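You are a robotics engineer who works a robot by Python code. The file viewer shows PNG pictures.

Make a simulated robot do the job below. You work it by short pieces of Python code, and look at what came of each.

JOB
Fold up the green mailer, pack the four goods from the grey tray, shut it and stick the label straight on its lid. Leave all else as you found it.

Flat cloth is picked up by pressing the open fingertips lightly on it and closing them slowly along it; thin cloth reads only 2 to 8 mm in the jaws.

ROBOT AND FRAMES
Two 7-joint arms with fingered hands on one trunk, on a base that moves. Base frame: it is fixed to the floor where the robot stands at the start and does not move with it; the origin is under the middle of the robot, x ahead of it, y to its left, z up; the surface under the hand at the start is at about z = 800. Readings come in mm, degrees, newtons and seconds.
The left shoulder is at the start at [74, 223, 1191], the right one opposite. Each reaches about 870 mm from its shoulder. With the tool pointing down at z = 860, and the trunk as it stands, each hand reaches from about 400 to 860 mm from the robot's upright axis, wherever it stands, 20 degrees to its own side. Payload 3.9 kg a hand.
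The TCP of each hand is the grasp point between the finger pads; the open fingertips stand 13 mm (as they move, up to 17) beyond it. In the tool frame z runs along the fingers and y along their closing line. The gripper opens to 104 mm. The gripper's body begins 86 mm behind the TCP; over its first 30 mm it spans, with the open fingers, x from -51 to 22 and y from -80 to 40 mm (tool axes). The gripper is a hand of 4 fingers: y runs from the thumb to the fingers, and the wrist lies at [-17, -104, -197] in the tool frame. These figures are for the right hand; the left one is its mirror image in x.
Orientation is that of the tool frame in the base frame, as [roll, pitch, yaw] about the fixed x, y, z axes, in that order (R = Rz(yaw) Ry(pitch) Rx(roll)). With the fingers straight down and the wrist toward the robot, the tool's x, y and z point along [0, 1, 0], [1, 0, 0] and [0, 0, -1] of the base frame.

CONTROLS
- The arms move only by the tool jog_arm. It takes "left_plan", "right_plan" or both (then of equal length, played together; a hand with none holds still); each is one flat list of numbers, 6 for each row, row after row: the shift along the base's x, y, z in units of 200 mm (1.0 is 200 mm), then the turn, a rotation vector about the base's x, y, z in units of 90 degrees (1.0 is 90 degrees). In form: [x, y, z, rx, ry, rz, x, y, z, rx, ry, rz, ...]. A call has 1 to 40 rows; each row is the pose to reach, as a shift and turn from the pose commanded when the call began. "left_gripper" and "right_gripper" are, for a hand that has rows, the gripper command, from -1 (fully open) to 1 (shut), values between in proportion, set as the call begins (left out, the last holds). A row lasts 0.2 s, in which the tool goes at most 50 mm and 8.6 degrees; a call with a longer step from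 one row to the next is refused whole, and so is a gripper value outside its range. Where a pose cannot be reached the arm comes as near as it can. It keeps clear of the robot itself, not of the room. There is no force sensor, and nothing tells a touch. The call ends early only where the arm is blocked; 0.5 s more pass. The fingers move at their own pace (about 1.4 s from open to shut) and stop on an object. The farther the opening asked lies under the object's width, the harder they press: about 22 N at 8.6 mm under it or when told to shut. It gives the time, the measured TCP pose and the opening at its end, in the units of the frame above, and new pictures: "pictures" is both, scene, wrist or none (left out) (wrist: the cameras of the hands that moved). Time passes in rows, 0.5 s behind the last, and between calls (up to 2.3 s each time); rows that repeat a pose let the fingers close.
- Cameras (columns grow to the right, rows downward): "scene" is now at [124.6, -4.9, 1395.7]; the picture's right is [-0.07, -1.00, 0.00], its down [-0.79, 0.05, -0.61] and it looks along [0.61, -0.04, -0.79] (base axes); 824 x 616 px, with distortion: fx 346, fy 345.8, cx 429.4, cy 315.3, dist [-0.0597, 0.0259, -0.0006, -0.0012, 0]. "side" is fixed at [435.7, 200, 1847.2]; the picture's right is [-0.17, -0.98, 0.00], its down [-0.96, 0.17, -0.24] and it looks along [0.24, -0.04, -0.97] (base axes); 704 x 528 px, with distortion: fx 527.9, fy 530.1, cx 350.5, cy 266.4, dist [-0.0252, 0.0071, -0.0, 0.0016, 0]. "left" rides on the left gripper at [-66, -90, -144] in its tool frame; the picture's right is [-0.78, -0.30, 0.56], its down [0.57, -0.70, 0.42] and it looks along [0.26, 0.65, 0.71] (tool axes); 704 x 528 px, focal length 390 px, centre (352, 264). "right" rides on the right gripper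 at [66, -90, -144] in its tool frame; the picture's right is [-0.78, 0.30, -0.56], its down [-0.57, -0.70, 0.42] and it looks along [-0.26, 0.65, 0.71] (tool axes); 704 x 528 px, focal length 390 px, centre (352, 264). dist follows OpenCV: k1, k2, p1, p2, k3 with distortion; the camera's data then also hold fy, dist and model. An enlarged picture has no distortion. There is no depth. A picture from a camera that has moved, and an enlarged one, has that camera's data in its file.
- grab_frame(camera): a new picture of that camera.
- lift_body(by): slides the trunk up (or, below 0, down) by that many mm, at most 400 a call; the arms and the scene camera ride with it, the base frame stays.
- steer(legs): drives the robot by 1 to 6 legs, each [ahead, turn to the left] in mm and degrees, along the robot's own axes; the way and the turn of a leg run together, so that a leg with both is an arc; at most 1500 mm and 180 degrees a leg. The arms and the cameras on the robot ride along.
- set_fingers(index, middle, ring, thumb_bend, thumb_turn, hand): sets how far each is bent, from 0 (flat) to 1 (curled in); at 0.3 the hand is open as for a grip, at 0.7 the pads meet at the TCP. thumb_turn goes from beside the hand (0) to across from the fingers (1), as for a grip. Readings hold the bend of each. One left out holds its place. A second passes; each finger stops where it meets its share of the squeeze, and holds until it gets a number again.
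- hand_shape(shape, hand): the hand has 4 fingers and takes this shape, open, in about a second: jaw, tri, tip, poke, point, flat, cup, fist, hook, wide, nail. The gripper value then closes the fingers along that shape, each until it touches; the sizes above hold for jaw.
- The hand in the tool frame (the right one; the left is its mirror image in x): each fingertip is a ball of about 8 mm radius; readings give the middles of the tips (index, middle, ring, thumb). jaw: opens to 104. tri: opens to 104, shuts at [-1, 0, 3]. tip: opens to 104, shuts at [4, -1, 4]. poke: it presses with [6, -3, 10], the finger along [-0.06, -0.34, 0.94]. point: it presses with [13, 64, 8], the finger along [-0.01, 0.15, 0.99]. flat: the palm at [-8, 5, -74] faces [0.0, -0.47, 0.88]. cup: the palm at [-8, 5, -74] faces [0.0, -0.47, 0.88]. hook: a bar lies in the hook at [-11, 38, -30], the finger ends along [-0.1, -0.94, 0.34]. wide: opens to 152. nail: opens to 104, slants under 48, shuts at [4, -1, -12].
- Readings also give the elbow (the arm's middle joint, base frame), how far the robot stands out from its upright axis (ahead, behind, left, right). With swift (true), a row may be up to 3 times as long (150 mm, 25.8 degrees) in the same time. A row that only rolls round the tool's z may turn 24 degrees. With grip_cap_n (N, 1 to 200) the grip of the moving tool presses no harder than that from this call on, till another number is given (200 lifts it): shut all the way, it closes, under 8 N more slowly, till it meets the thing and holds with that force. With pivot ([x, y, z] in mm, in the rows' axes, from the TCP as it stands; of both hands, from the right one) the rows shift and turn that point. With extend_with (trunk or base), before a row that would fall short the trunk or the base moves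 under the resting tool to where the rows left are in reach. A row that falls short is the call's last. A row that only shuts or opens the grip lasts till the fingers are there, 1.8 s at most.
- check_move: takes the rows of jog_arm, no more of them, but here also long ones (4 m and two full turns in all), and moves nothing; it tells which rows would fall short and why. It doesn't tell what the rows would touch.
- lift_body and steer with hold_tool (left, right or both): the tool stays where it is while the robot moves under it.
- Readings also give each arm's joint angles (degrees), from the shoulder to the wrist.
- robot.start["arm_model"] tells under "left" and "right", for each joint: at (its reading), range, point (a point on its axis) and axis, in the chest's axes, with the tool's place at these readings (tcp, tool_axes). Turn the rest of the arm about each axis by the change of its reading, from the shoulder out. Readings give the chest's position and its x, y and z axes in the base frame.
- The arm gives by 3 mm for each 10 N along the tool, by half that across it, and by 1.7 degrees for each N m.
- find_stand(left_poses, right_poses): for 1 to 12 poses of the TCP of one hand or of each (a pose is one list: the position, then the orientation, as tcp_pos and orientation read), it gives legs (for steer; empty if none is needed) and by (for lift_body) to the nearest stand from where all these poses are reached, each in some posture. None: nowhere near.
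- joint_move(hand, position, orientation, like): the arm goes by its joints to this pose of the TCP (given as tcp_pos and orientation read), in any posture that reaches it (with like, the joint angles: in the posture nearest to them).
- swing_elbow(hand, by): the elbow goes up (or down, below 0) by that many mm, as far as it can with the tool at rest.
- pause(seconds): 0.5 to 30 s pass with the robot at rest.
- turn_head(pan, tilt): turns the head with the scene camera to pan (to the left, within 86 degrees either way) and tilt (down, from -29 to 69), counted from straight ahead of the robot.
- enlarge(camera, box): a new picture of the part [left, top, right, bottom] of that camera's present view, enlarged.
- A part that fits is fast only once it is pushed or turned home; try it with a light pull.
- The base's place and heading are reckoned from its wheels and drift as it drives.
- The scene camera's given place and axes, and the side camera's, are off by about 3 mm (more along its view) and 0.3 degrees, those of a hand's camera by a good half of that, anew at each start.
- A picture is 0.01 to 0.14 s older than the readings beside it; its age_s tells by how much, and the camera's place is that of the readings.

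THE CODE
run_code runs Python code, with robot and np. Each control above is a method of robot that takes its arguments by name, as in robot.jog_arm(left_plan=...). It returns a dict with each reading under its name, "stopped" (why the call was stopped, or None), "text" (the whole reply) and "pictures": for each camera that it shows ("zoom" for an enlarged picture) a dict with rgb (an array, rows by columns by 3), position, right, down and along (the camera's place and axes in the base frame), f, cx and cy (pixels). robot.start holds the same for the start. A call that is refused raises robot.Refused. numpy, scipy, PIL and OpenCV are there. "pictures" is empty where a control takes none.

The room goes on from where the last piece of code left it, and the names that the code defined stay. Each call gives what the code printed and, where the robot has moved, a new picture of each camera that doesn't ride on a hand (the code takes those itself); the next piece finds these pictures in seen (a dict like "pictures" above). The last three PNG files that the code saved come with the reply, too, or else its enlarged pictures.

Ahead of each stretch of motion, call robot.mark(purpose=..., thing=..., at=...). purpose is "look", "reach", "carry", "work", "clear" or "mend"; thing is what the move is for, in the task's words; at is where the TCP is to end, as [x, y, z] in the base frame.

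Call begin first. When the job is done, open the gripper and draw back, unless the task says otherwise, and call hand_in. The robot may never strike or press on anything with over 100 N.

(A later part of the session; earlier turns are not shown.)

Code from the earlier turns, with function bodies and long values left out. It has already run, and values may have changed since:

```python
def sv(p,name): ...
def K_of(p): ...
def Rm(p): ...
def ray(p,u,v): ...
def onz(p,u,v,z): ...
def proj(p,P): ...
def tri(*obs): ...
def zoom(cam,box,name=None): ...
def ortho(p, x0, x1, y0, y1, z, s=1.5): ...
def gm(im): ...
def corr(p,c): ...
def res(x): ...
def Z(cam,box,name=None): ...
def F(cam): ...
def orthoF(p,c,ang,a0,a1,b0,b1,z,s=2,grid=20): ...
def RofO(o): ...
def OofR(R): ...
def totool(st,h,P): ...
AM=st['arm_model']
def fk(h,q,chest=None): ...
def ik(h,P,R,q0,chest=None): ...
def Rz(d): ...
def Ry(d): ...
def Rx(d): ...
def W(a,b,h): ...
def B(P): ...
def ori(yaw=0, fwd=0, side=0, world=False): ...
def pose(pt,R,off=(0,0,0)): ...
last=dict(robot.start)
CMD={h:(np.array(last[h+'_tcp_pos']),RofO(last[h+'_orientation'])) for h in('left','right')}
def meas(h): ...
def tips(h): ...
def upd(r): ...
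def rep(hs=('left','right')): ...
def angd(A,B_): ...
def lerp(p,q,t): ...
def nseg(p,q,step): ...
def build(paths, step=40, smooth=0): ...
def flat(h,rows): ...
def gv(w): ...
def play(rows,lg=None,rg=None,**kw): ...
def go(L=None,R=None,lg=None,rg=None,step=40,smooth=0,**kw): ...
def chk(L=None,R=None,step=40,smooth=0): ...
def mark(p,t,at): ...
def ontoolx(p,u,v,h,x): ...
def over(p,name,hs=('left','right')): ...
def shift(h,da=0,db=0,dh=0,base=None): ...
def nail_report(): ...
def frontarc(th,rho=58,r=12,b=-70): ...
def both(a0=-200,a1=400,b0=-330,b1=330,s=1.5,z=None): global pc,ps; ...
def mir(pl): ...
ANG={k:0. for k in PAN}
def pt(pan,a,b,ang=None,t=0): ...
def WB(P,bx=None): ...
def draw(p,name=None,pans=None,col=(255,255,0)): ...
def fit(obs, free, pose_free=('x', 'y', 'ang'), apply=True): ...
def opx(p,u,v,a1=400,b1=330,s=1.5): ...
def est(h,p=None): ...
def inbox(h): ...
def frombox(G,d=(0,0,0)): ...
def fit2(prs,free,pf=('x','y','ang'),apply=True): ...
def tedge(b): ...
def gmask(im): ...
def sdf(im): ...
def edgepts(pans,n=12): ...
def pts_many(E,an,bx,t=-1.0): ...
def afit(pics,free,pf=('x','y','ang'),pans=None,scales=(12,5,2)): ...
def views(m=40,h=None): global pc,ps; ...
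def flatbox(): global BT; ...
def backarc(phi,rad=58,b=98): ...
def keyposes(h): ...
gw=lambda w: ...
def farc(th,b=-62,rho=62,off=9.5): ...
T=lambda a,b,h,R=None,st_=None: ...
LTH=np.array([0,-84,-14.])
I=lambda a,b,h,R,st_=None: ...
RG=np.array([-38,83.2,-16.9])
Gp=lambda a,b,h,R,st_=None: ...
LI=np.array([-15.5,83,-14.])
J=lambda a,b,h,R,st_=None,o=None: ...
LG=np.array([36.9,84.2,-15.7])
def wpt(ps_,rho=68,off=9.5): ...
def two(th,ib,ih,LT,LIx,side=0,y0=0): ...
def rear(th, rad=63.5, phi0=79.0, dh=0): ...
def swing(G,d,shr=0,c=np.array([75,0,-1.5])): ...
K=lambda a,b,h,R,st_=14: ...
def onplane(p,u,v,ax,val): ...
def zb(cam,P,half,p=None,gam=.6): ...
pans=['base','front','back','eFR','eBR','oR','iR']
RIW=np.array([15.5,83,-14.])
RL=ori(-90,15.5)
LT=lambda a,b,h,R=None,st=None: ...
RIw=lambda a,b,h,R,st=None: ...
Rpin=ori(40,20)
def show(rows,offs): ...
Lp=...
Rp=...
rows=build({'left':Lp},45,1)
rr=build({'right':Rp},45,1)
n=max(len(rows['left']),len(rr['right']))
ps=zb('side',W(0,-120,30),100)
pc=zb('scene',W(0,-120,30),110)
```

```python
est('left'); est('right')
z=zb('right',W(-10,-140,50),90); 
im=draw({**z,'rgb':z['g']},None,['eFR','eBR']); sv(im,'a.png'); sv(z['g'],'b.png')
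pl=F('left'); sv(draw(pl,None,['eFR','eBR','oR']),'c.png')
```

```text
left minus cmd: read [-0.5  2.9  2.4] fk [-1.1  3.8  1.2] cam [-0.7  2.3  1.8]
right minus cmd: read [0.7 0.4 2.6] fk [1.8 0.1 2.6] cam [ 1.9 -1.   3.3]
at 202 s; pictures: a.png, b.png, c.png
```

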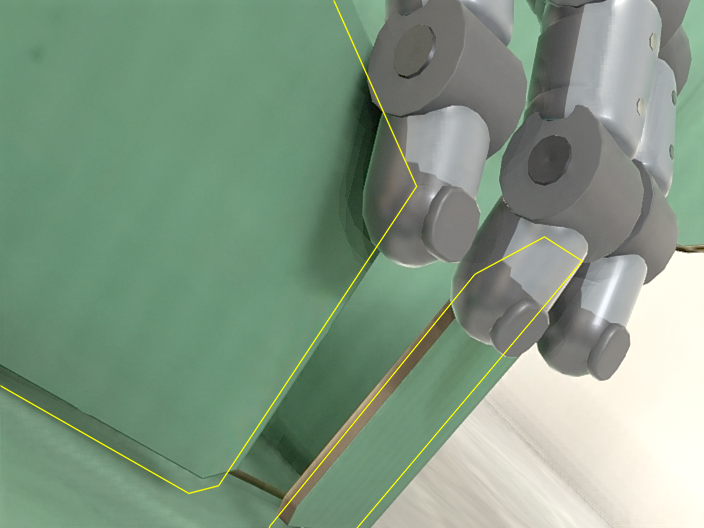

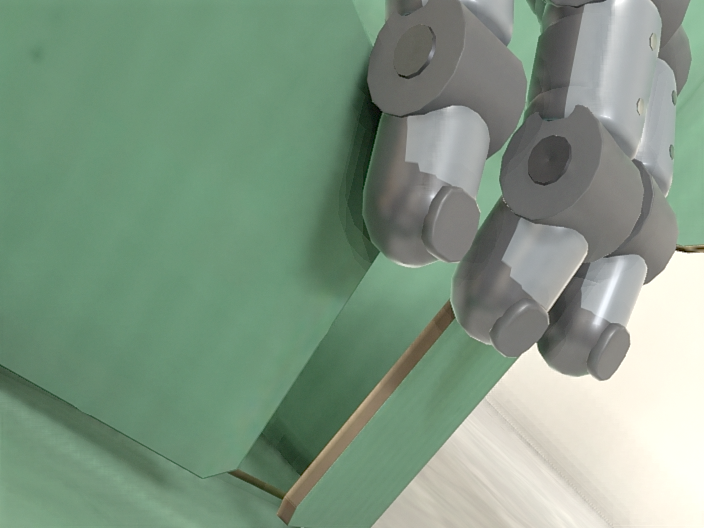

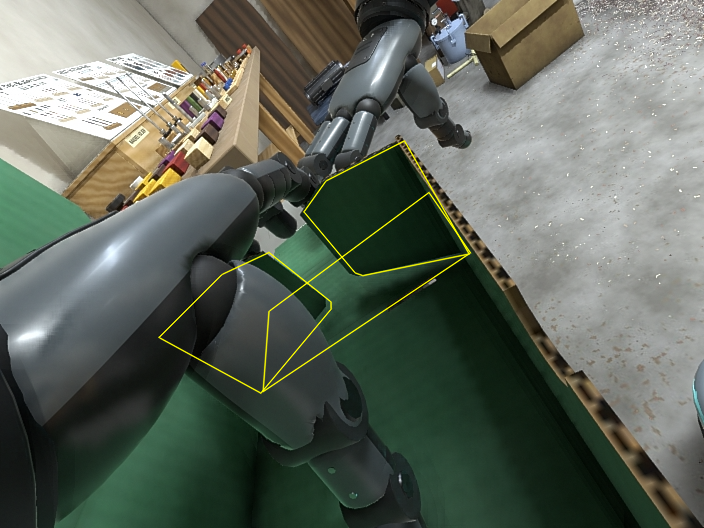

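```python
R14=ori(-90,14)
Lp=[LT(-12.5,3,11,R14,8),LT(-12.5,39,11,R14,12),LT(-12.5,39,8.5,ori(-90,14.5),6),LT(-12.5,39,-3,ori(-90,18.4),4)]
r1=RIw(-22,-210,-1,Rpin,8)
mark('work','right ears of the green mailer',Lp[-1][0])
go(L=Lp,R=[r1,r1,r1,r1])
rep()
z=zb('right',W(-10,-120,40),100); sv(z['g'],'a.png')
ps=zb('side',W(0,-120,30),100); sv(draw({**ps,'rgb':ps['g']},None,['base','oR','iR']),'b.png')
sv(F('left'),'c.png')
```

```text
t 204.3 stopped None
left tcp [428.2 -68.1 819.3] box [-14.6 -43.9  19.3] meas-cmd(box) [-2.1  1.2  9.1] rot [ 1.5 -0.9  0.9] w 151.9 [0.14, 0.16, 0.13, 0.0, 0.96]
   tips box [[-29.0, -118.3, 55.5], [-2.3, -119.8, 56.2], [22.3, -118.1, 60.2], [-15.5, 41.5, 9.3]] q [69.9, 31.7, -116.7, 76.4, 1.2, 34.2, 51.6]
right tcp [ 302.6 -261.   764.6] box [ -66.9 -268.1  -35.4] meas-cmd(box) [1.3 0.9 7.1] rot [ 0.9 -1.8 -0.2] w 151.1 [0.13, 0.15, 0.12, 0.0, 0.96]
   tips box [[-21.6, -210.5, 8.9], [-2.8, -229.9, 9.1], [12.0, -251.1, 11.3], [-130.8, -321.6, -54.0]] q [-48.1, 15.0, -2.5, 101.3, -71.2, 25.3, 71.8]
Traceback (most recent call last):
  File "code140", line 7, in <module>
    z=zb('right',W(-10,-120,40),100); sv(z['g'],'a.png')
  File "code134", line 9, in zb
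    zz=Z(cam,[uv[0]-half,uv[1]-half*.75,uv[0]+half,uv[1]+half*.75])
  File "code8", line 3, in Z
    p=zoom(cam,box,name)
  File "code4", line 27, in zoom
    p=robot.enlarge(camera=cam,box=[int(b) for b in box])['pictures']['zoom']
      ~~~~~~~~~~~~~^^^^^^^^^^^^^^^^^^^^^^^^^^^^^^^^^^^^^^
Refused: -10 is not a number from 0 to 528
at 204 s; pictures: scene, side
```

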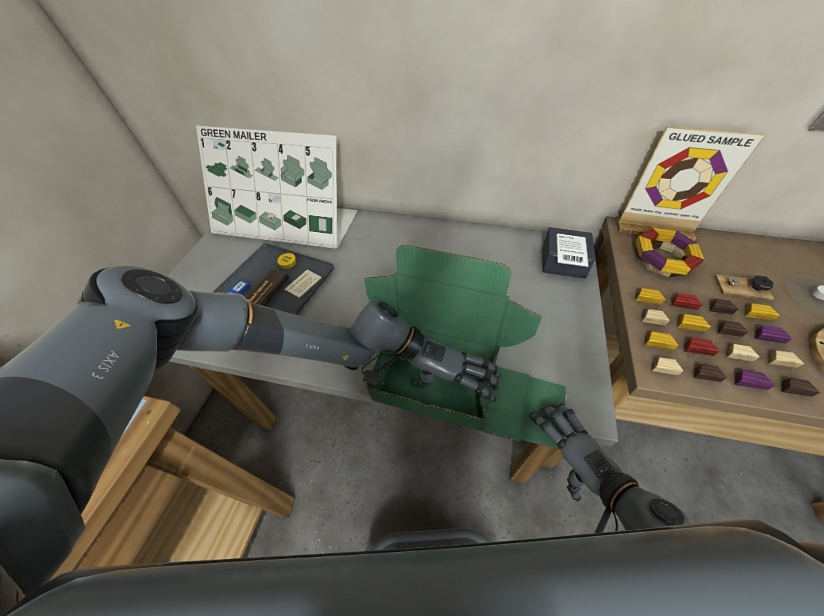

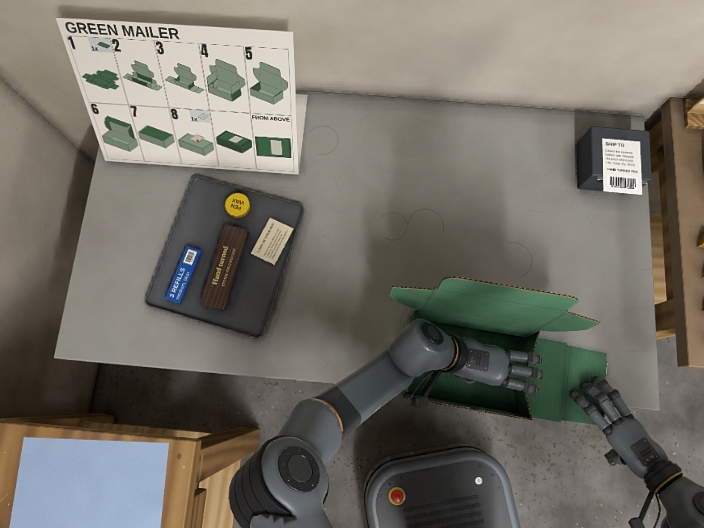

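```python
def zb(cam,P,half,p=None,gam=.6):
    p=p or F(cam); uv=proj(p,np.array([P]))[0]; H_,W_=p['rgb'].shape[:2]
    u=np.clip(uv[0],half,W_-half); v=np.clip(uv[1],half*.75,H_-half*.75)
    zz=Z(cam,[u-half,v-half*.75,u+half,v+half*.75])
    zz['raw']=zz['rgb']; zz['g']=np.clip((zz['rgb']/255.)**gam*255*1.15,0,255).astype(np.uint8); return zz
def dz(z,name,pans=None): sv(draw({**z,'rgb':z['g']},None,pans) if pans else z['g'],name)
ANG.update(eFR=97,eBR=97)
z=zb('right',W(-10,-120,40),100); dz(z,'a.png',['eFR','eBR'])
pc=zb('scene',W(0,-120,30),70); dz(pc,'b.png',['base','oR','iR','eFR','eBR'])
z=zb('left',W(-10,-110,40),170); dz(z,'c.png',['eFR','eBR'])
```

```text
at 204 s; pictures: a.png, b.png, c.png
```

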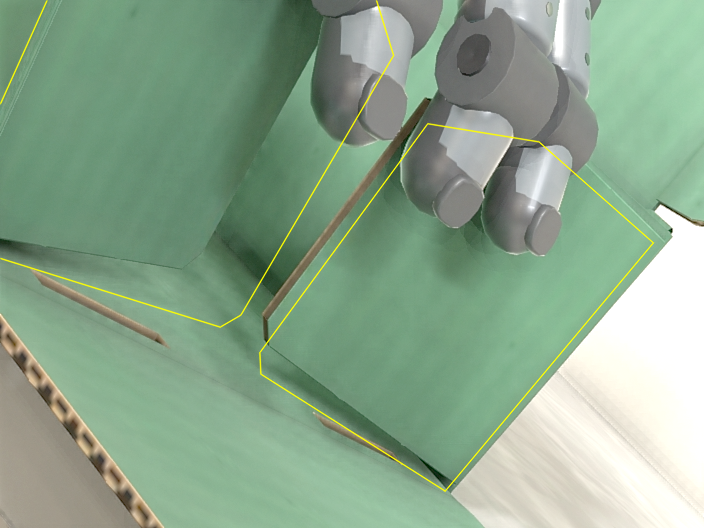

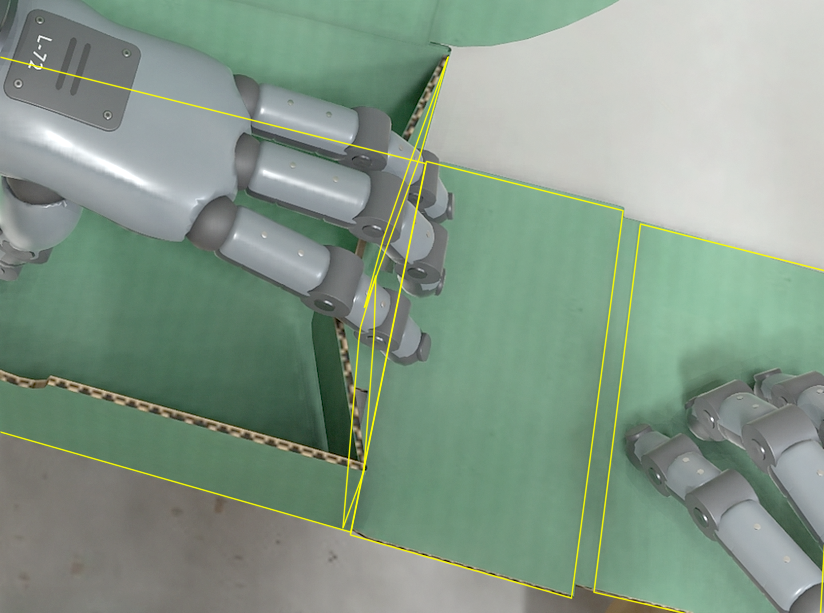

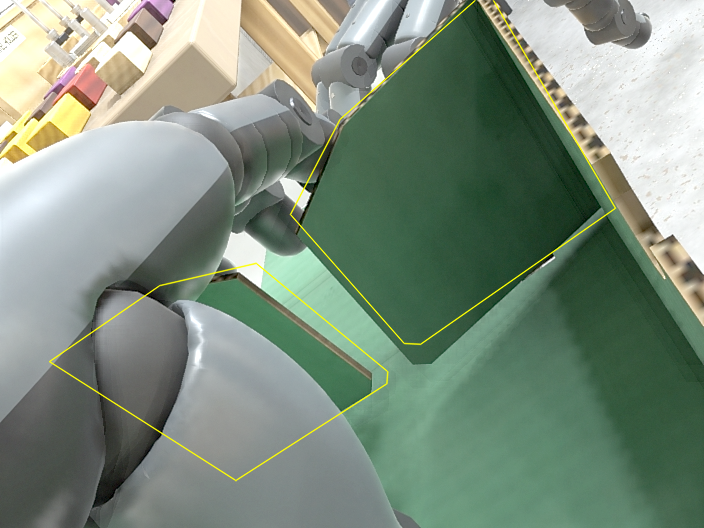

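```python
P,R=meas('left')
def ontool(p,u,v,x):
    o,d=ray(p,u,v); o=(o-P)@R; d=d@R; return o+d*(x-o[0])/d[0]
print('L index mid',ontool(pc,328,300,-25).round(1),'dist',ontool(pc,378,338,-25).round(1),'knuckle',ontool(pc,212,222,-13).round(1),'tip',ontool(pc,410,348,-15).round(1))
print('L middle mid',ontool(pc,375,228,1).round(1),'dist',ontool(pc,420,272,1).round(1),'knuckle',ontool(pc,245,158,11).round(1))
print(((tips('left')-P)@R).round(1))
print({k:v for k,v in last.items() if 'stand' in k or 'out' in k or 'elbow' in k})
print(AM['right']['range'])
```

```text
L index mid [-25.   67.5 -60.4] dist [-25.   79.9 -37.6] knuckle [-13.   30.8 -81.7] tip [-15.   84.8 -12.2]
L middle mid [  1.   78.6 -63.1] dist [  1.   89.3 -36.4] knuckle [ 11.   36.9 -83. ]
[[-15.2  81.5 -13.5]
 [ 11.4  83.5 -13.4]
 [ 36.1  83.3 -17.4]
 [  0.3 -84.7 -15. ]]
{'left_elbow': [353.6, 298.7, 1202.1], 'right_elbow': [-140.4, -273.6, 1079.4], 'stands out': [549.0, 235.0, 377.0, 383.0], "left joints allow a turn about the tool's z of": [190.0, -180.0], "right joints allow a turn about the tool's z of": [70.0, -290.0], 'left hand out of reach, approached as far as the arm can': 'row 5 (row 5: the arm is stretched; short by 5.0 mm and 1.0 degrees)'}
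[[-66.0, 170.0], [-23.0, 147.0], [-147.0, 147.0], [2.0, 144.0], [-164.0, 164.0], [-115.0, 115.0], [-172.0, 172.0]]
at 204 s; pictures: none, as the robot has not moved
```

```python
def fing(hand,P,R,w=152):
    s=1 if hand=='right' else -1; out=[]
    for x0,x1,dzz in((13,15.5,0),(-11,-11,0),(-35,-38,-3)):
        ch=[((x0,37,-83+dzz),11),((.5*(x0+x1),75,-62+dzz),12),((x1,84,-37+dzz),11),((x1,84,-14+dzz),9.5)]
        for (c0,r0),(c1,r1) in zip(ch[:-1],ch[1:]):
            for t in np.linspace(0,1,5):
                c=np.array(c0)*(1-t)+np.array(c1)*t; c[0]*=s; out.append((B(P+R@c),r0*(1-t)+r1*t))
    return out
def wingang(P,R):
    best=(-99,None)
    for c,r in fing('right',P,R):
        u=-c[1]-117; v=c[2]+1.5; rho=np.hypot(u,v); lim=76 if rho<76 else 71
        da=max(0,abs(c[0])-lim)
        if da<r and rho<165:
            re=np.sqrt(r*r-da*da); an=np.degrees(np.arctan2(v,u)+np.arcsin(min(1,(re+1.5)/rho)))
            if an>best[0]: best=(round(an,1),c.round(0),round(rho))
    return best
wp=[(-100,-190,-38,40,35),(-64,-181,-40,40,35),(-64,-181,-15,40,35),(-63,-181,0,42,34),(-62,-178,13,47,32),(-61,-172,24,54,29),(-60,-163,35,62,25),(-59,-154,43,70,21),(-58,-146,49,77,18),(-57,-137,53,84,15),(-56,-128,55,88,12)]
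for a,b,h,y,t in wp:
    p=Gp(a,b,h,ori(y,t)); print((a,b,h,y,t),wingang(*p),'wrist',(p[0]+p[1]@[-17,-104,-197]).round(0))
R1=[shift('right',0,0,18),Gp(-60,-222,24,ori(40,26)),Gp(-102,-195,15,ori(40,31))]+[Gp(a,b,h,ori(y,t)) for a,b,h,y,t in wp]
chk(R=R1)
```

```text
(-100, -190, -38, 40, 35) (-99, None) wrist [  50. -245.  802.]
(-64, -181, -40, 40, 35) (np.float64(-3.8), array([ -78., -192.,  -17.]), 77) wrist [  87. -248.  800.]
(-64, -181, -15, 40, 35) (np.float64(16.9), array([ -78., -192.,    8.]), 76) wrist [  87. -248.  825.]
(-63, -181, 0, 42, 34) (np.float64(26.6), array([ -76., -193.,   24.]), 80) wrist [  91. -257.  845.]
(-62, -178, 13, 47, 32) (np.float64(36.5), array([ -74., -190.,   37.]), 83) wrist [ 102. -275.  867.]
(-61, -172, 24, 54, 29) (np.float64(45.8), array([ -74., -188.,   53.]), 90) wrist [ 121. -296.  891.]
(-60, -163, 35, 62, 25) (np.float64(57.4), array([ -84., -151.,   38.]), 52) wrist [ 148. -314.  919.]
(-59, -154, 43, 70, 21) (np.float64(66.3), array([ -84., -143.,   41.]), 50) wrist [ 179. -326.  944.]
(-58, -146, 49, 77, 18) (np.float64(73.4), array([ -84., -138.,   46.]), 53) wrist [ 208. -334.  962.]
(-57, -137, 53, 84, 15) (np.float64(81.6), array([ -57., -136.,   53.]), 58) wrist [ 238. -336.  979.]
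(-56, -128, 55, 88, 12) (np.float64(90.8), array([ -56., -127.,   55.]), 58) wrist [ 259. -330.  992.]
19 rows: every row is in reach
right fingertips at the last pose, as now bent (base frame): [[311.0, -113.0, 852.0], [336.0, -121.0, 853.0], [360.0, -132.0, 856.0], [264.0, -270.0, 817.0]]
at 204 s; pictures: scene, side
```

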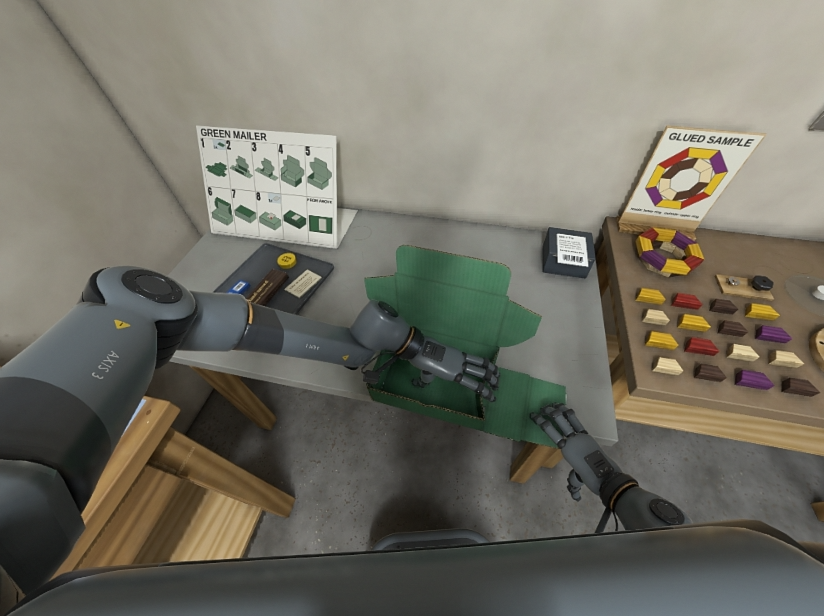

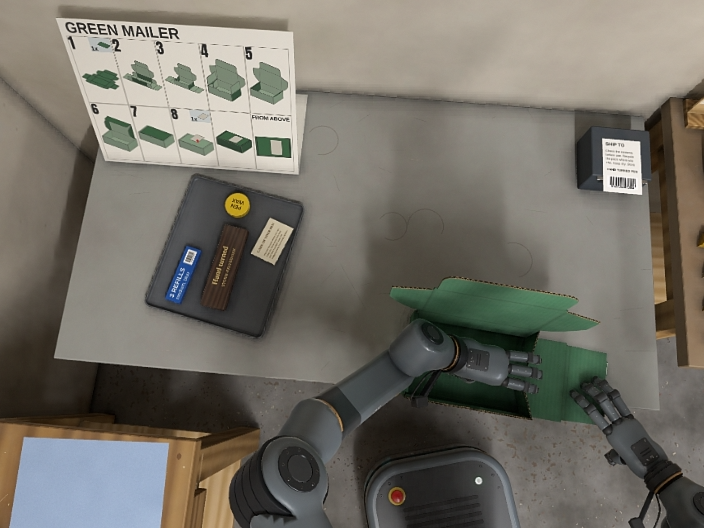

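```python
wp=[(-100,-190,-38,40,35),(-64,-181,-41,40,35),(-64,-181,-15,40,35),(-64,-181,0,42,34),(-64,-178,13,47,32),(-64,-172,24,54,29),(-64,-163,35,62,25),(-64,-159,39,66,23)]
for a,b,h,y,t in wp[-3:]: print(wingang(*Gp(a,b,h,ori(y,t))))
Ra=[shift('right',0,0,20),Gp(-60,-222,24,ori(40,26)),Gp(-104,-195,14,ori(40,31)),Gp(*wp[0][:3],ori(40,35)),Gp(*wp[1][:3],ori(40,35),20)]
Rb=[Gp(a,b,h,ori(y,t),14) for a,b,h,y,t in wp[2:]]
mark('reach','right side wall of the green mailer',Ra[-1][0])
go(R=Ra,step=40,smooth=1)
rep(('right',))
pc=zb('scene',W(-40,-170,0),70); dz(pc,'a.png',['base','oR','iR'])
z=zb('right',W(-64,-181,-20),120); dz(z,'b.png')
```

```text
(np.float64(45.4), array([ -73., -184.,   49.]), 84)
(np.float64(56.0), array([ -68., -171.,   56.]), 79)
(np.float64(60.4), array([ -67., -167.,   61.]), 79)
t 207.3 stopped None
right tcp [ 265.7 -164.2  697.4] box [-134.6 -189.7 -102.6] meas-cmd(box) [-1.4 -0.2 -0. ] rot [-0.1 -0.  -0.1] w 152.1 [0.14, 0.16, 0.12, 0.0, 0.96]
   tips box [[-99.1, -139.9, -44.8], [-80.2, -158.5, -42.9], [-65.4, -180.3, -40.8], [-193.5, -239.4, -139.5]] q [-47.1, 5.1, -16.6, 85.0, -27.8, 34.1, 15.0]
at 207 s; pictures: scene, side, a.png, b.png
```

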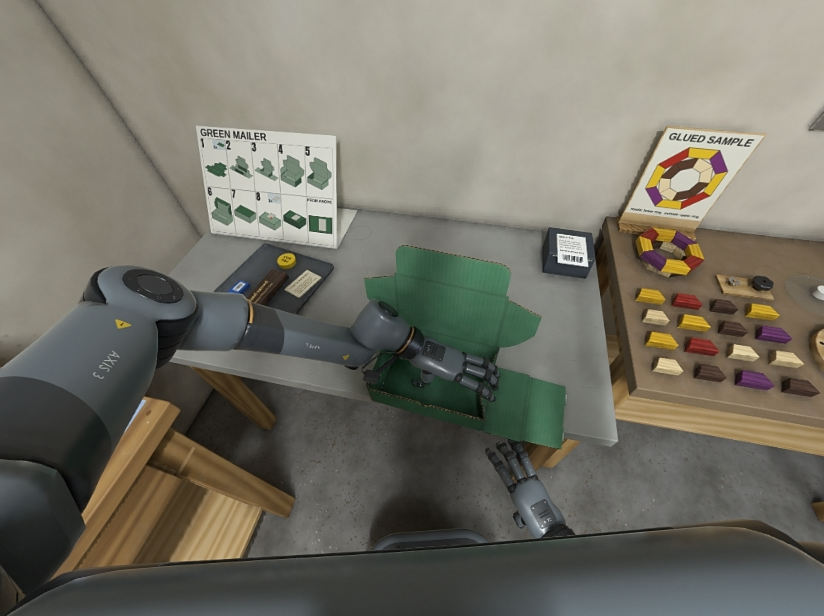

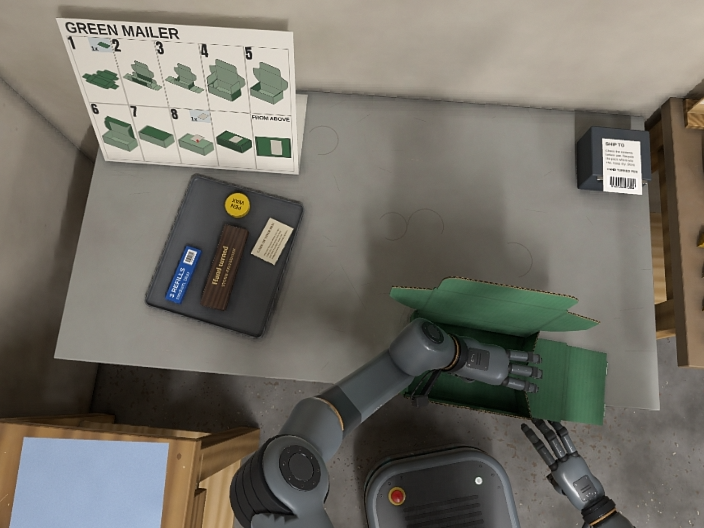

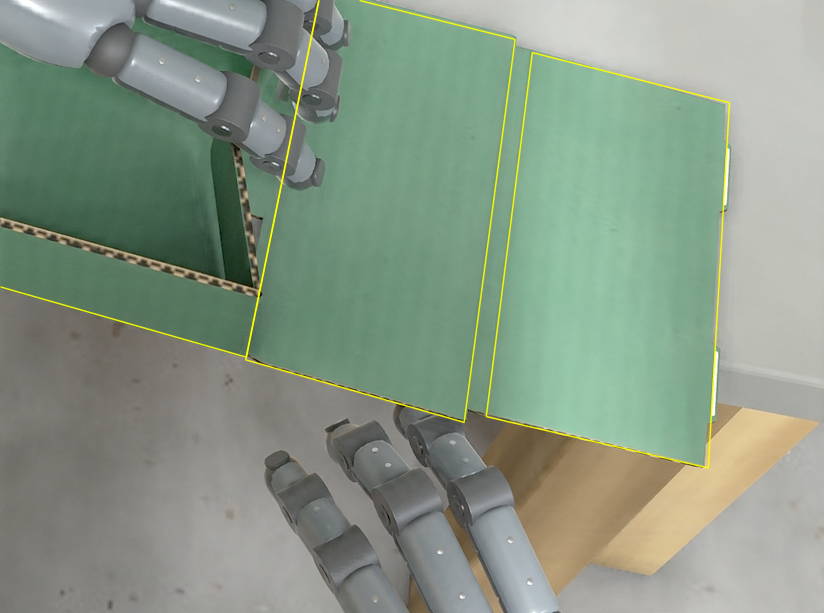

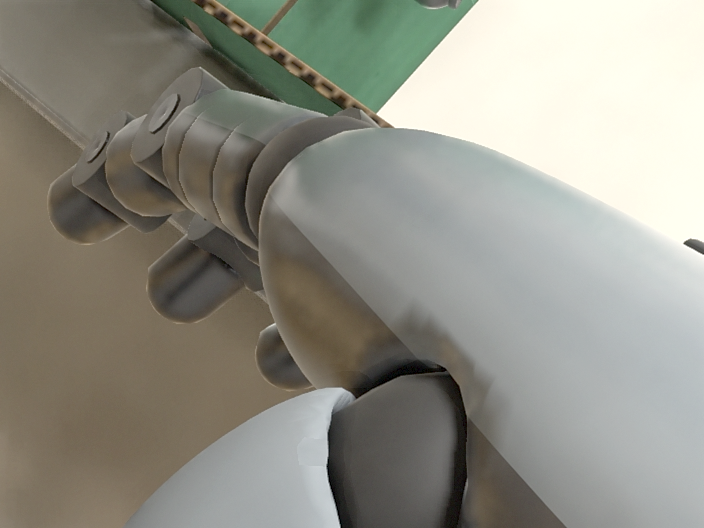

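```python
Rb=[Gp(a+1.5,b,h,ori(y,t),14) for a,b,h,y,t in wp[2:]]
mark('work','right side wall of the green mailer',Rb[-1][0])
go(R=Rb,smooth=1)
rep()
ANG.update(oR=58)
pc=zb('scene',W(-20,-130,40),80); dz(pc,'a.png',['base','oR','iR'])
ps=zb('side',W(0,-120,30),90); dz(ps,'b.png',['base','oR','iR'])
z=zb('left',W(-10,-110,40),170); dz(z,'c.png')
```

```text
t 209.9 stopped None
left tcp [430.4 -70.  817.7] box [-11.9 -44.9  17.7] meas-cmd(box) [0.6 0.2 7.5] rot [ 1.8 -0.7  0.9] w 152.0 [0.14, 0.16, 0.12, 0.0, 0.96]
   tips box [[-25.5, -121.5, 55.7], [0.6, -121.0, 54.3], [26.8, -120.1, 57.7], [-12.8, 40.5, 8.0]] q [69.9, 31.6, -116.8, 76.3, 1.3, 34.1, 51.8]
right tcp [ 267.5 -181.8  791.5] box [-126.9 -205.6   -8.5] meas-cmd(box) [-1.2  1.9  0.6] rot [-0.   0.1  0. ] w 152.1 [0.14, 0.16, 0.12, 0.0, 0.96]
   tips box [[-112.4, -135.5, 35.6], [-87.1, -143.5, 36.9], [-64.0, -156.2, 39.4], [-160.5, -281.6, -28.4]] q [-42.4, 52.4, -30.2, 113.0, -26.8, 14.2, 38.3]
at 210 s; pictures: scene, side, a.png, b.png, c.png
```

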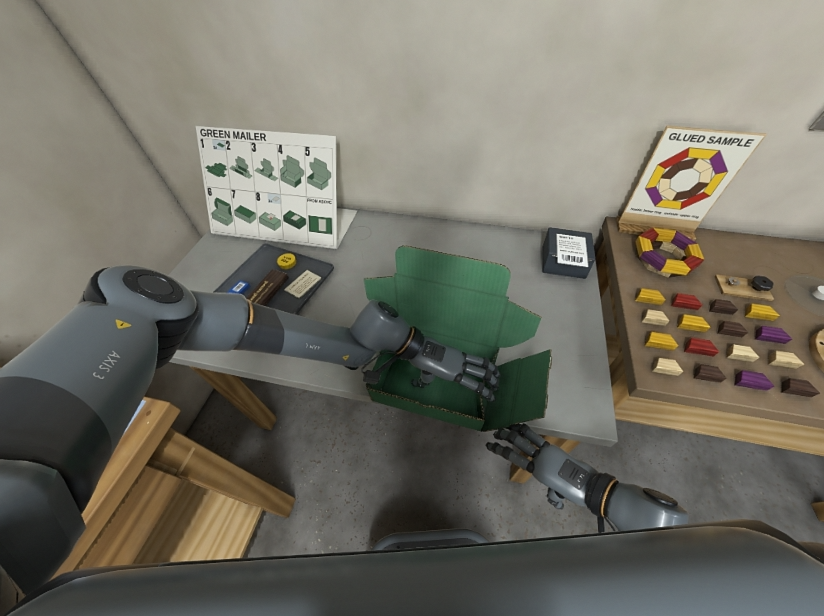

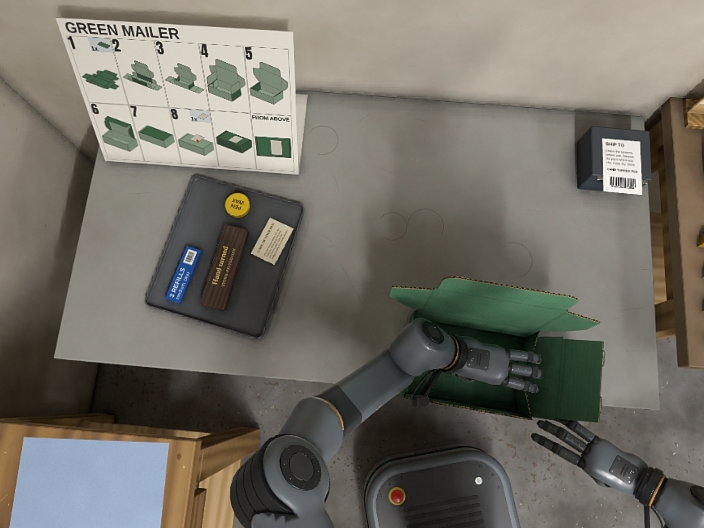

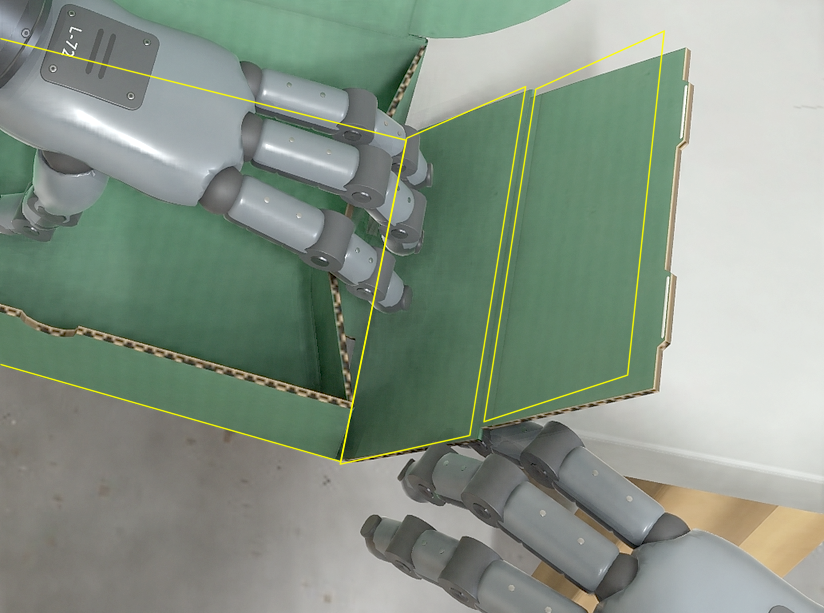

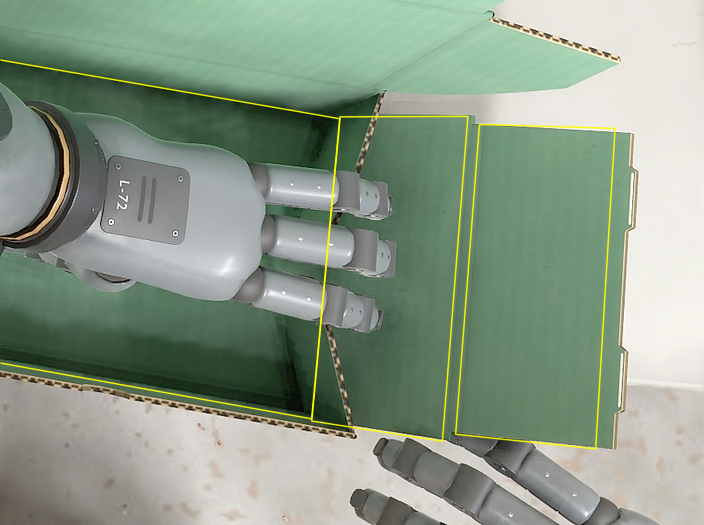

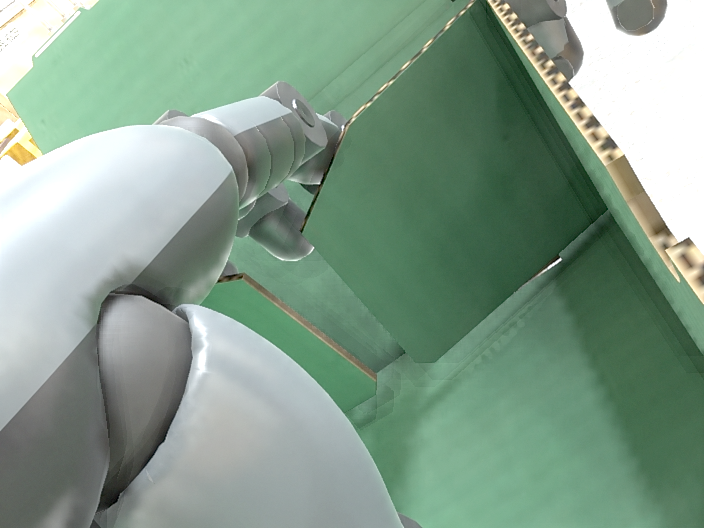

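```python
Lp=[LT(-12.5,39.7,-3,ori(-90,23),20),LT(-12.5,40.5,-3,ori(-90,28),20),LT(-12.5,41.5,-3,ori(-90,34),20)]
Lp+=[Lp[-1]]*3
Rp=[Gp(-62,-157,41,ori(68,22),20),Gp(-62,-154,43,ori(70,21),20),Gp(-62,-150,46,ori(74,19),20),Gp(-62,-143,50,ori(80,17),14),Gp(-62,-136,53,ori(85,15),14),Gp(-62,-130.5,55,ori(90,12),14)]
mark('work','right side wall of the green mailer',Rp[-1][0])
go(L=Lp,R=Rp)
rep()
ANG.update(oR=88,eFR=90,eBR=90)
pc=zb('scene',W(-20,-100,60),80); dz(pc,'a.png',['base','oR','iR'])
ps=zb('side',W(0,-100,50),90); dz(ps,'b.png',['base','oR','iR'])
z=zb('left',W(-10,-110,40),170); dz(z,'c.png')
```

```text
t 211.6 stopped None
left tcp [434.6 -60.2 840.7] box [-11.3 -34.3  40.7] meas-cmd(box) [1.2 1.7 8.3] rot [ 2.  -0.5  0.9] w 150.0 [0.13, 0.16, 0.13, 0.0, 0.96]
   tips box [[-25.8, -98.3, 96.3], [1.4, -97.9, 96.2], [27.3, -95.8, 98.5], [-13.6, 43.4, 8.3]] q [61.7, 34.0, -109.8, 70.7, 6.0, 49.2, 43.3]
right tcp [ 291.3 -195.2  822.6] box [ -99.9 -210.1   22.6] meas-cmd(box) [ 0.1 -1.7  1.4] rot [-0.2 -0.   0. ] w 152.1 [0.14, 0.16, 0.13, 0.0, 0.96]
   tips box [[-115.4, -133.0, 52.4], [-89.0, -129.8, 53.2], [-62.6, -132.5, 56.6], [-99.7, -295.5, 19.1]] q [-8.1, 82.5, -54.9, 116.1, -32.7, 16.2, 60.2]
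at 212 s; pictures: scene, side, a.png, b.png, c.png
```

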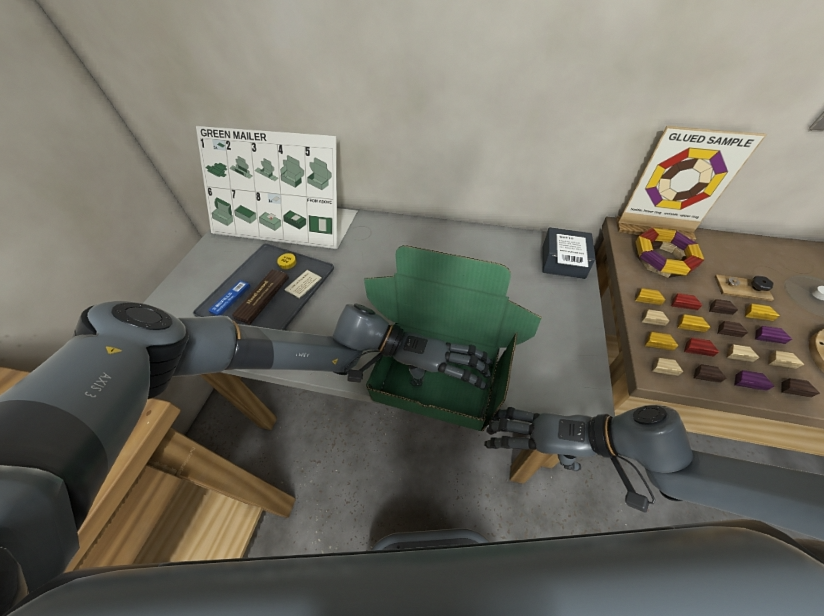

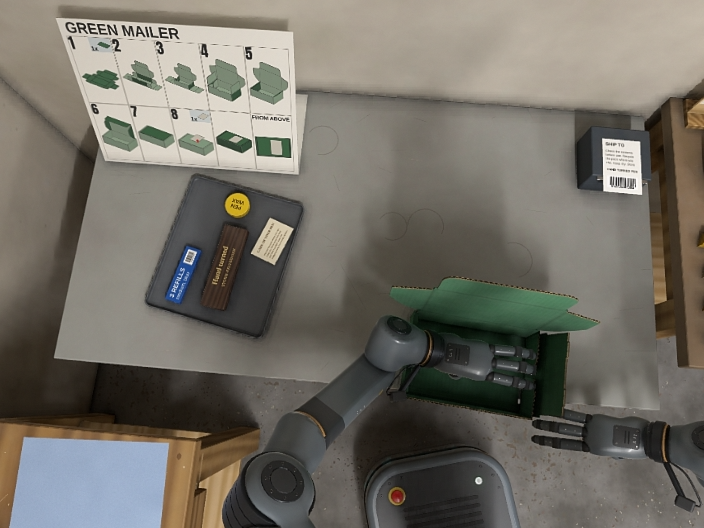

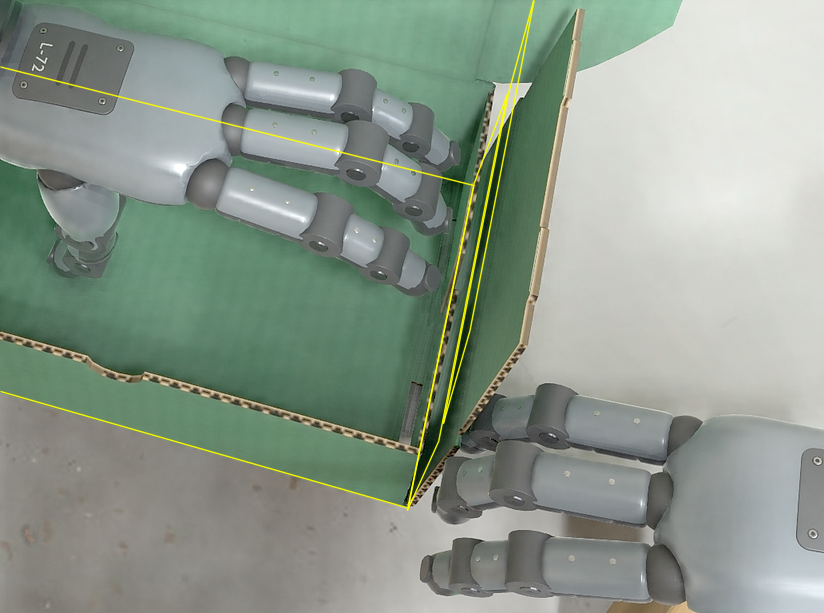

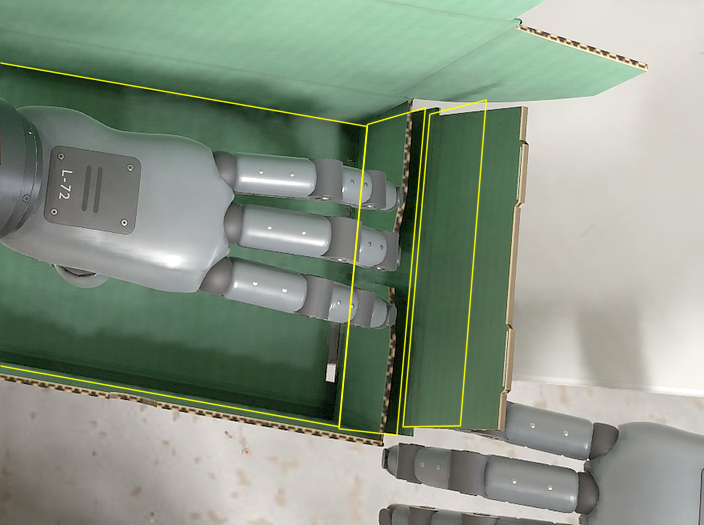

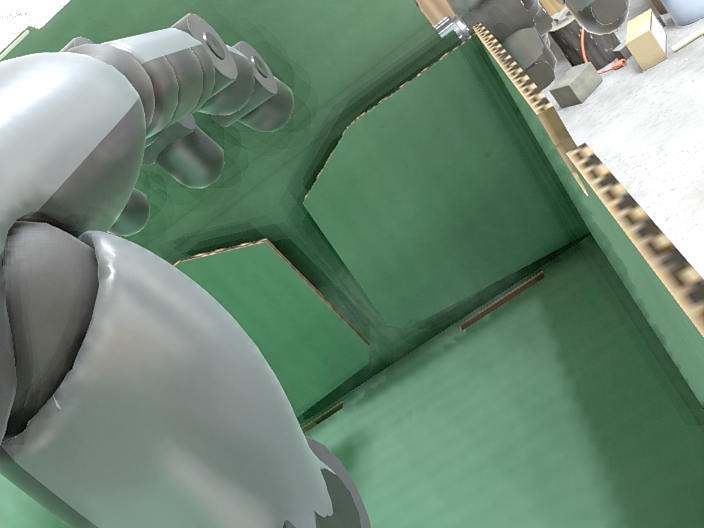

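```python
TR=lambda a,b,h,y,t,st=None:(W(a,b,h),ori(y,t))+((st,) if st else ())
Rp=[Gp(-62,-124,55,ori(91,13),7),Gp(-62,-138,50,ori(91,17),22),Gp(-62,-152,38,ori(91,22),22),Gp(-62,-162,22,ori(90,27),22),TR(-100,-235,-48,90,30,22)]
for p in Rp: print(wingang(*p[:2]),B(p[0]).round(0),(p[0]+p[1]@[-17,-104,-197]).round(0))
L0=CMD['left']
Lp=[L0]*5+[shift('left',0,0,10),shift('left',0,2,19)]
Rp+=[Rp[-1],Rp[-1]]
chk(L=Lp,R=Rp)
mark('work','right side wall of the green mailer',Rp[-1][0])
go(L=Lp[:5]+[Lp[-1]],R=Rp[:6])
rep()
ANG.update(oR=40)
pc=zb('scene',W(-20,-100,60),110); dz(pc,'a.png',['base','oR','iR'])
ps=zb('side',W(0,-100,50),110); dz(ps,'b.png',['base','oR','iR'])
z=zb('left',W(-10,-110,40),170); dz(z,'c.png')
```

```text
(np.float64(94.8), array([ -62., -123.,   55.]), 57) [ -99. -202.   20.] [ 264. -331.  988.]
(np.float64(80.0), array([ -62., -137.,   50.]), 56) [ -99. -213.   10.] [ 256. -353.  967.]
(np.float64(64.6), array([ -62., -160.,   60.]), 75) [ -99. -223.   -9.] [ 249. -375.  935.]
(np.float64(49.3), array([ -62., -172.,   43.]), 71) [-100. -228.  -31.] [ 239. -389.  897.]
(np.float64(36.9), array([ -64., -203.,   46.]), 98) [-100. -235.  -48.] [ 234. -402.  871.]
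8 rows: every row is in reach
left fingertips at the last pose, as now bent (base frame): [[399.0, -110.0, 910.0], [423.0, -120.0, 910.0], [448.0, -126.0, 912.0], [457.0, 15.0, 817.0]]
right fingertips at the last pose, as now bent (base frame): [[290.0, -153.0, 805.0], [315.0, -160.0, 806.0], [339.0, -172.0, 809.0], [255.0, -293.0, 722.0]]
t 214.1 stopped None
left tcp [434.3 -59.1 855.1] box [-12.  -33.4  55.1] meas-cmd(box) [0.5 0.6 3.7] rot [0.  0.3 0.6] w 151.0 [0.13, 0.16, 0.13, 0.0, 0.96]
   tips box [[-26.9, -95.1, 113.2], [0.3, -94.9, 112.9], [26.3, -92.9, 115.2], [-12.5, 44.5, 20.0]] q [61.6, 35.4, -108.8, 72.1, 6.2, 50.9, 43.1]
right tcp [ 282.7 -216.9  752. ] box [-100.6 -233.4  -48. ] meas-cmd(box) [-0.6  1.6  0. ] rot [ 0.2 -0.2 -0.2] w 152.1 [0.14, 0.16, 0.12, 0.0, 0.96]
   tips box [[-115.7, -169.6, 4.7], [-89.3, -167.1, 6.5], [-63.2, -169.3, 8.6], [-100.7, -313.3, -78.4]] q [-18.3, 60.8, -45.4, 89.2, -20.2, 44.2, 33.1]
at 214 s; pictures: scene, side, a.png, b.png, c.png
```

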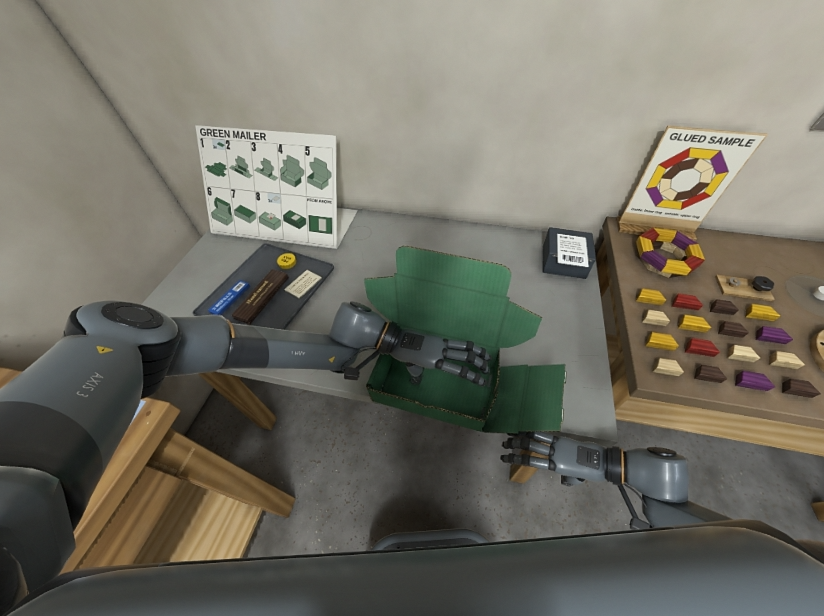

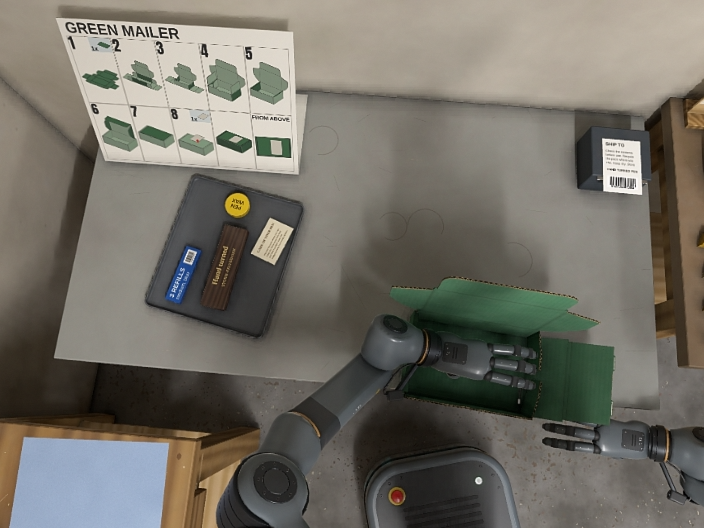

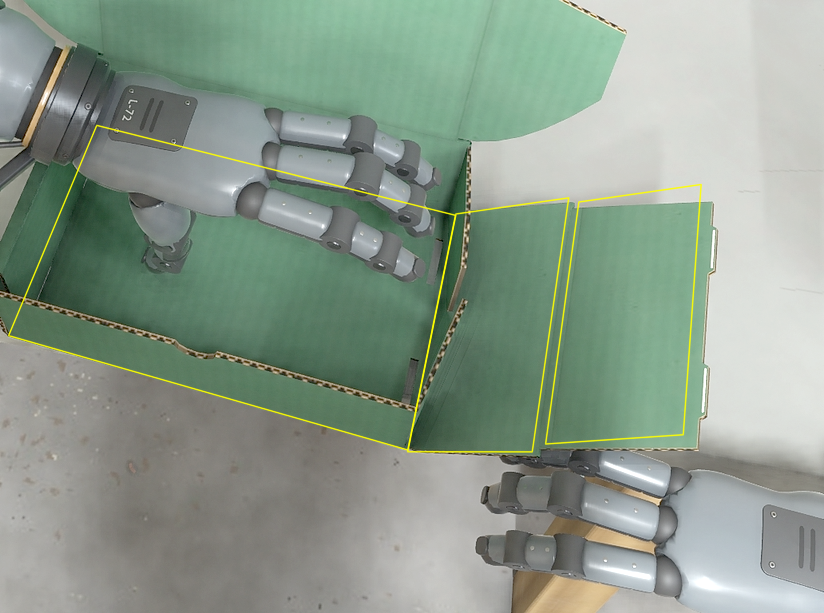

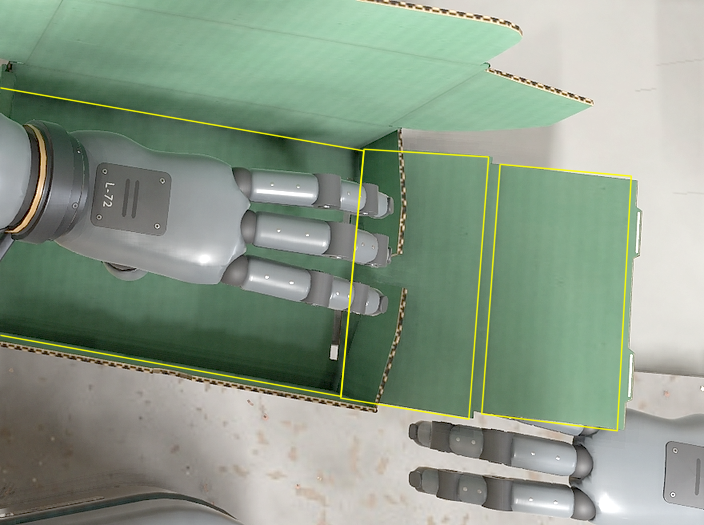

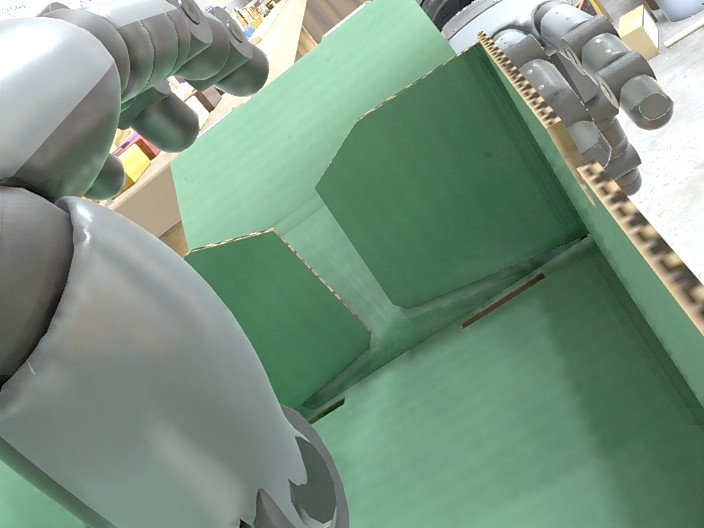

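```python
ANG.update(oR=37,sR=-2,iR=-2,eFR=76,eBR=78)
fit([(pc,714,202,'iR',69.5,-273),(pc,699,449,'iR',-69.5,-273),(pc,574,207,'oR',76,-193),(pc,537,451,'oR',-76,-193),(ps,637,180,'iR',69.5,-273),(ps,624,430,'iR',-69.5,-273),(ps,492,158,'oR',76,-193),(ps,474,417,'oR',-76,-193)],['oR','iR'],pose_free=())
dz(pc,'a.png',['base','oR','iR','eFR','eBR','front','back']); dz(ps,'b.png',['base','oR','iR','eFR','eBR','front','back'])
print(last['right_elbow'])
```

```text
fit [456.9 -31.8] {'ang': np.float64(-19.95), 'z': 800.0, 'pitch': 0, 'roll': 0} {'oR': np.float64(34.9), 'iR': np.float64(3.0)} rms 1.6
[13.7, -463.4, 1126.9]
at 214 s; pictures: a.png, b.png
```

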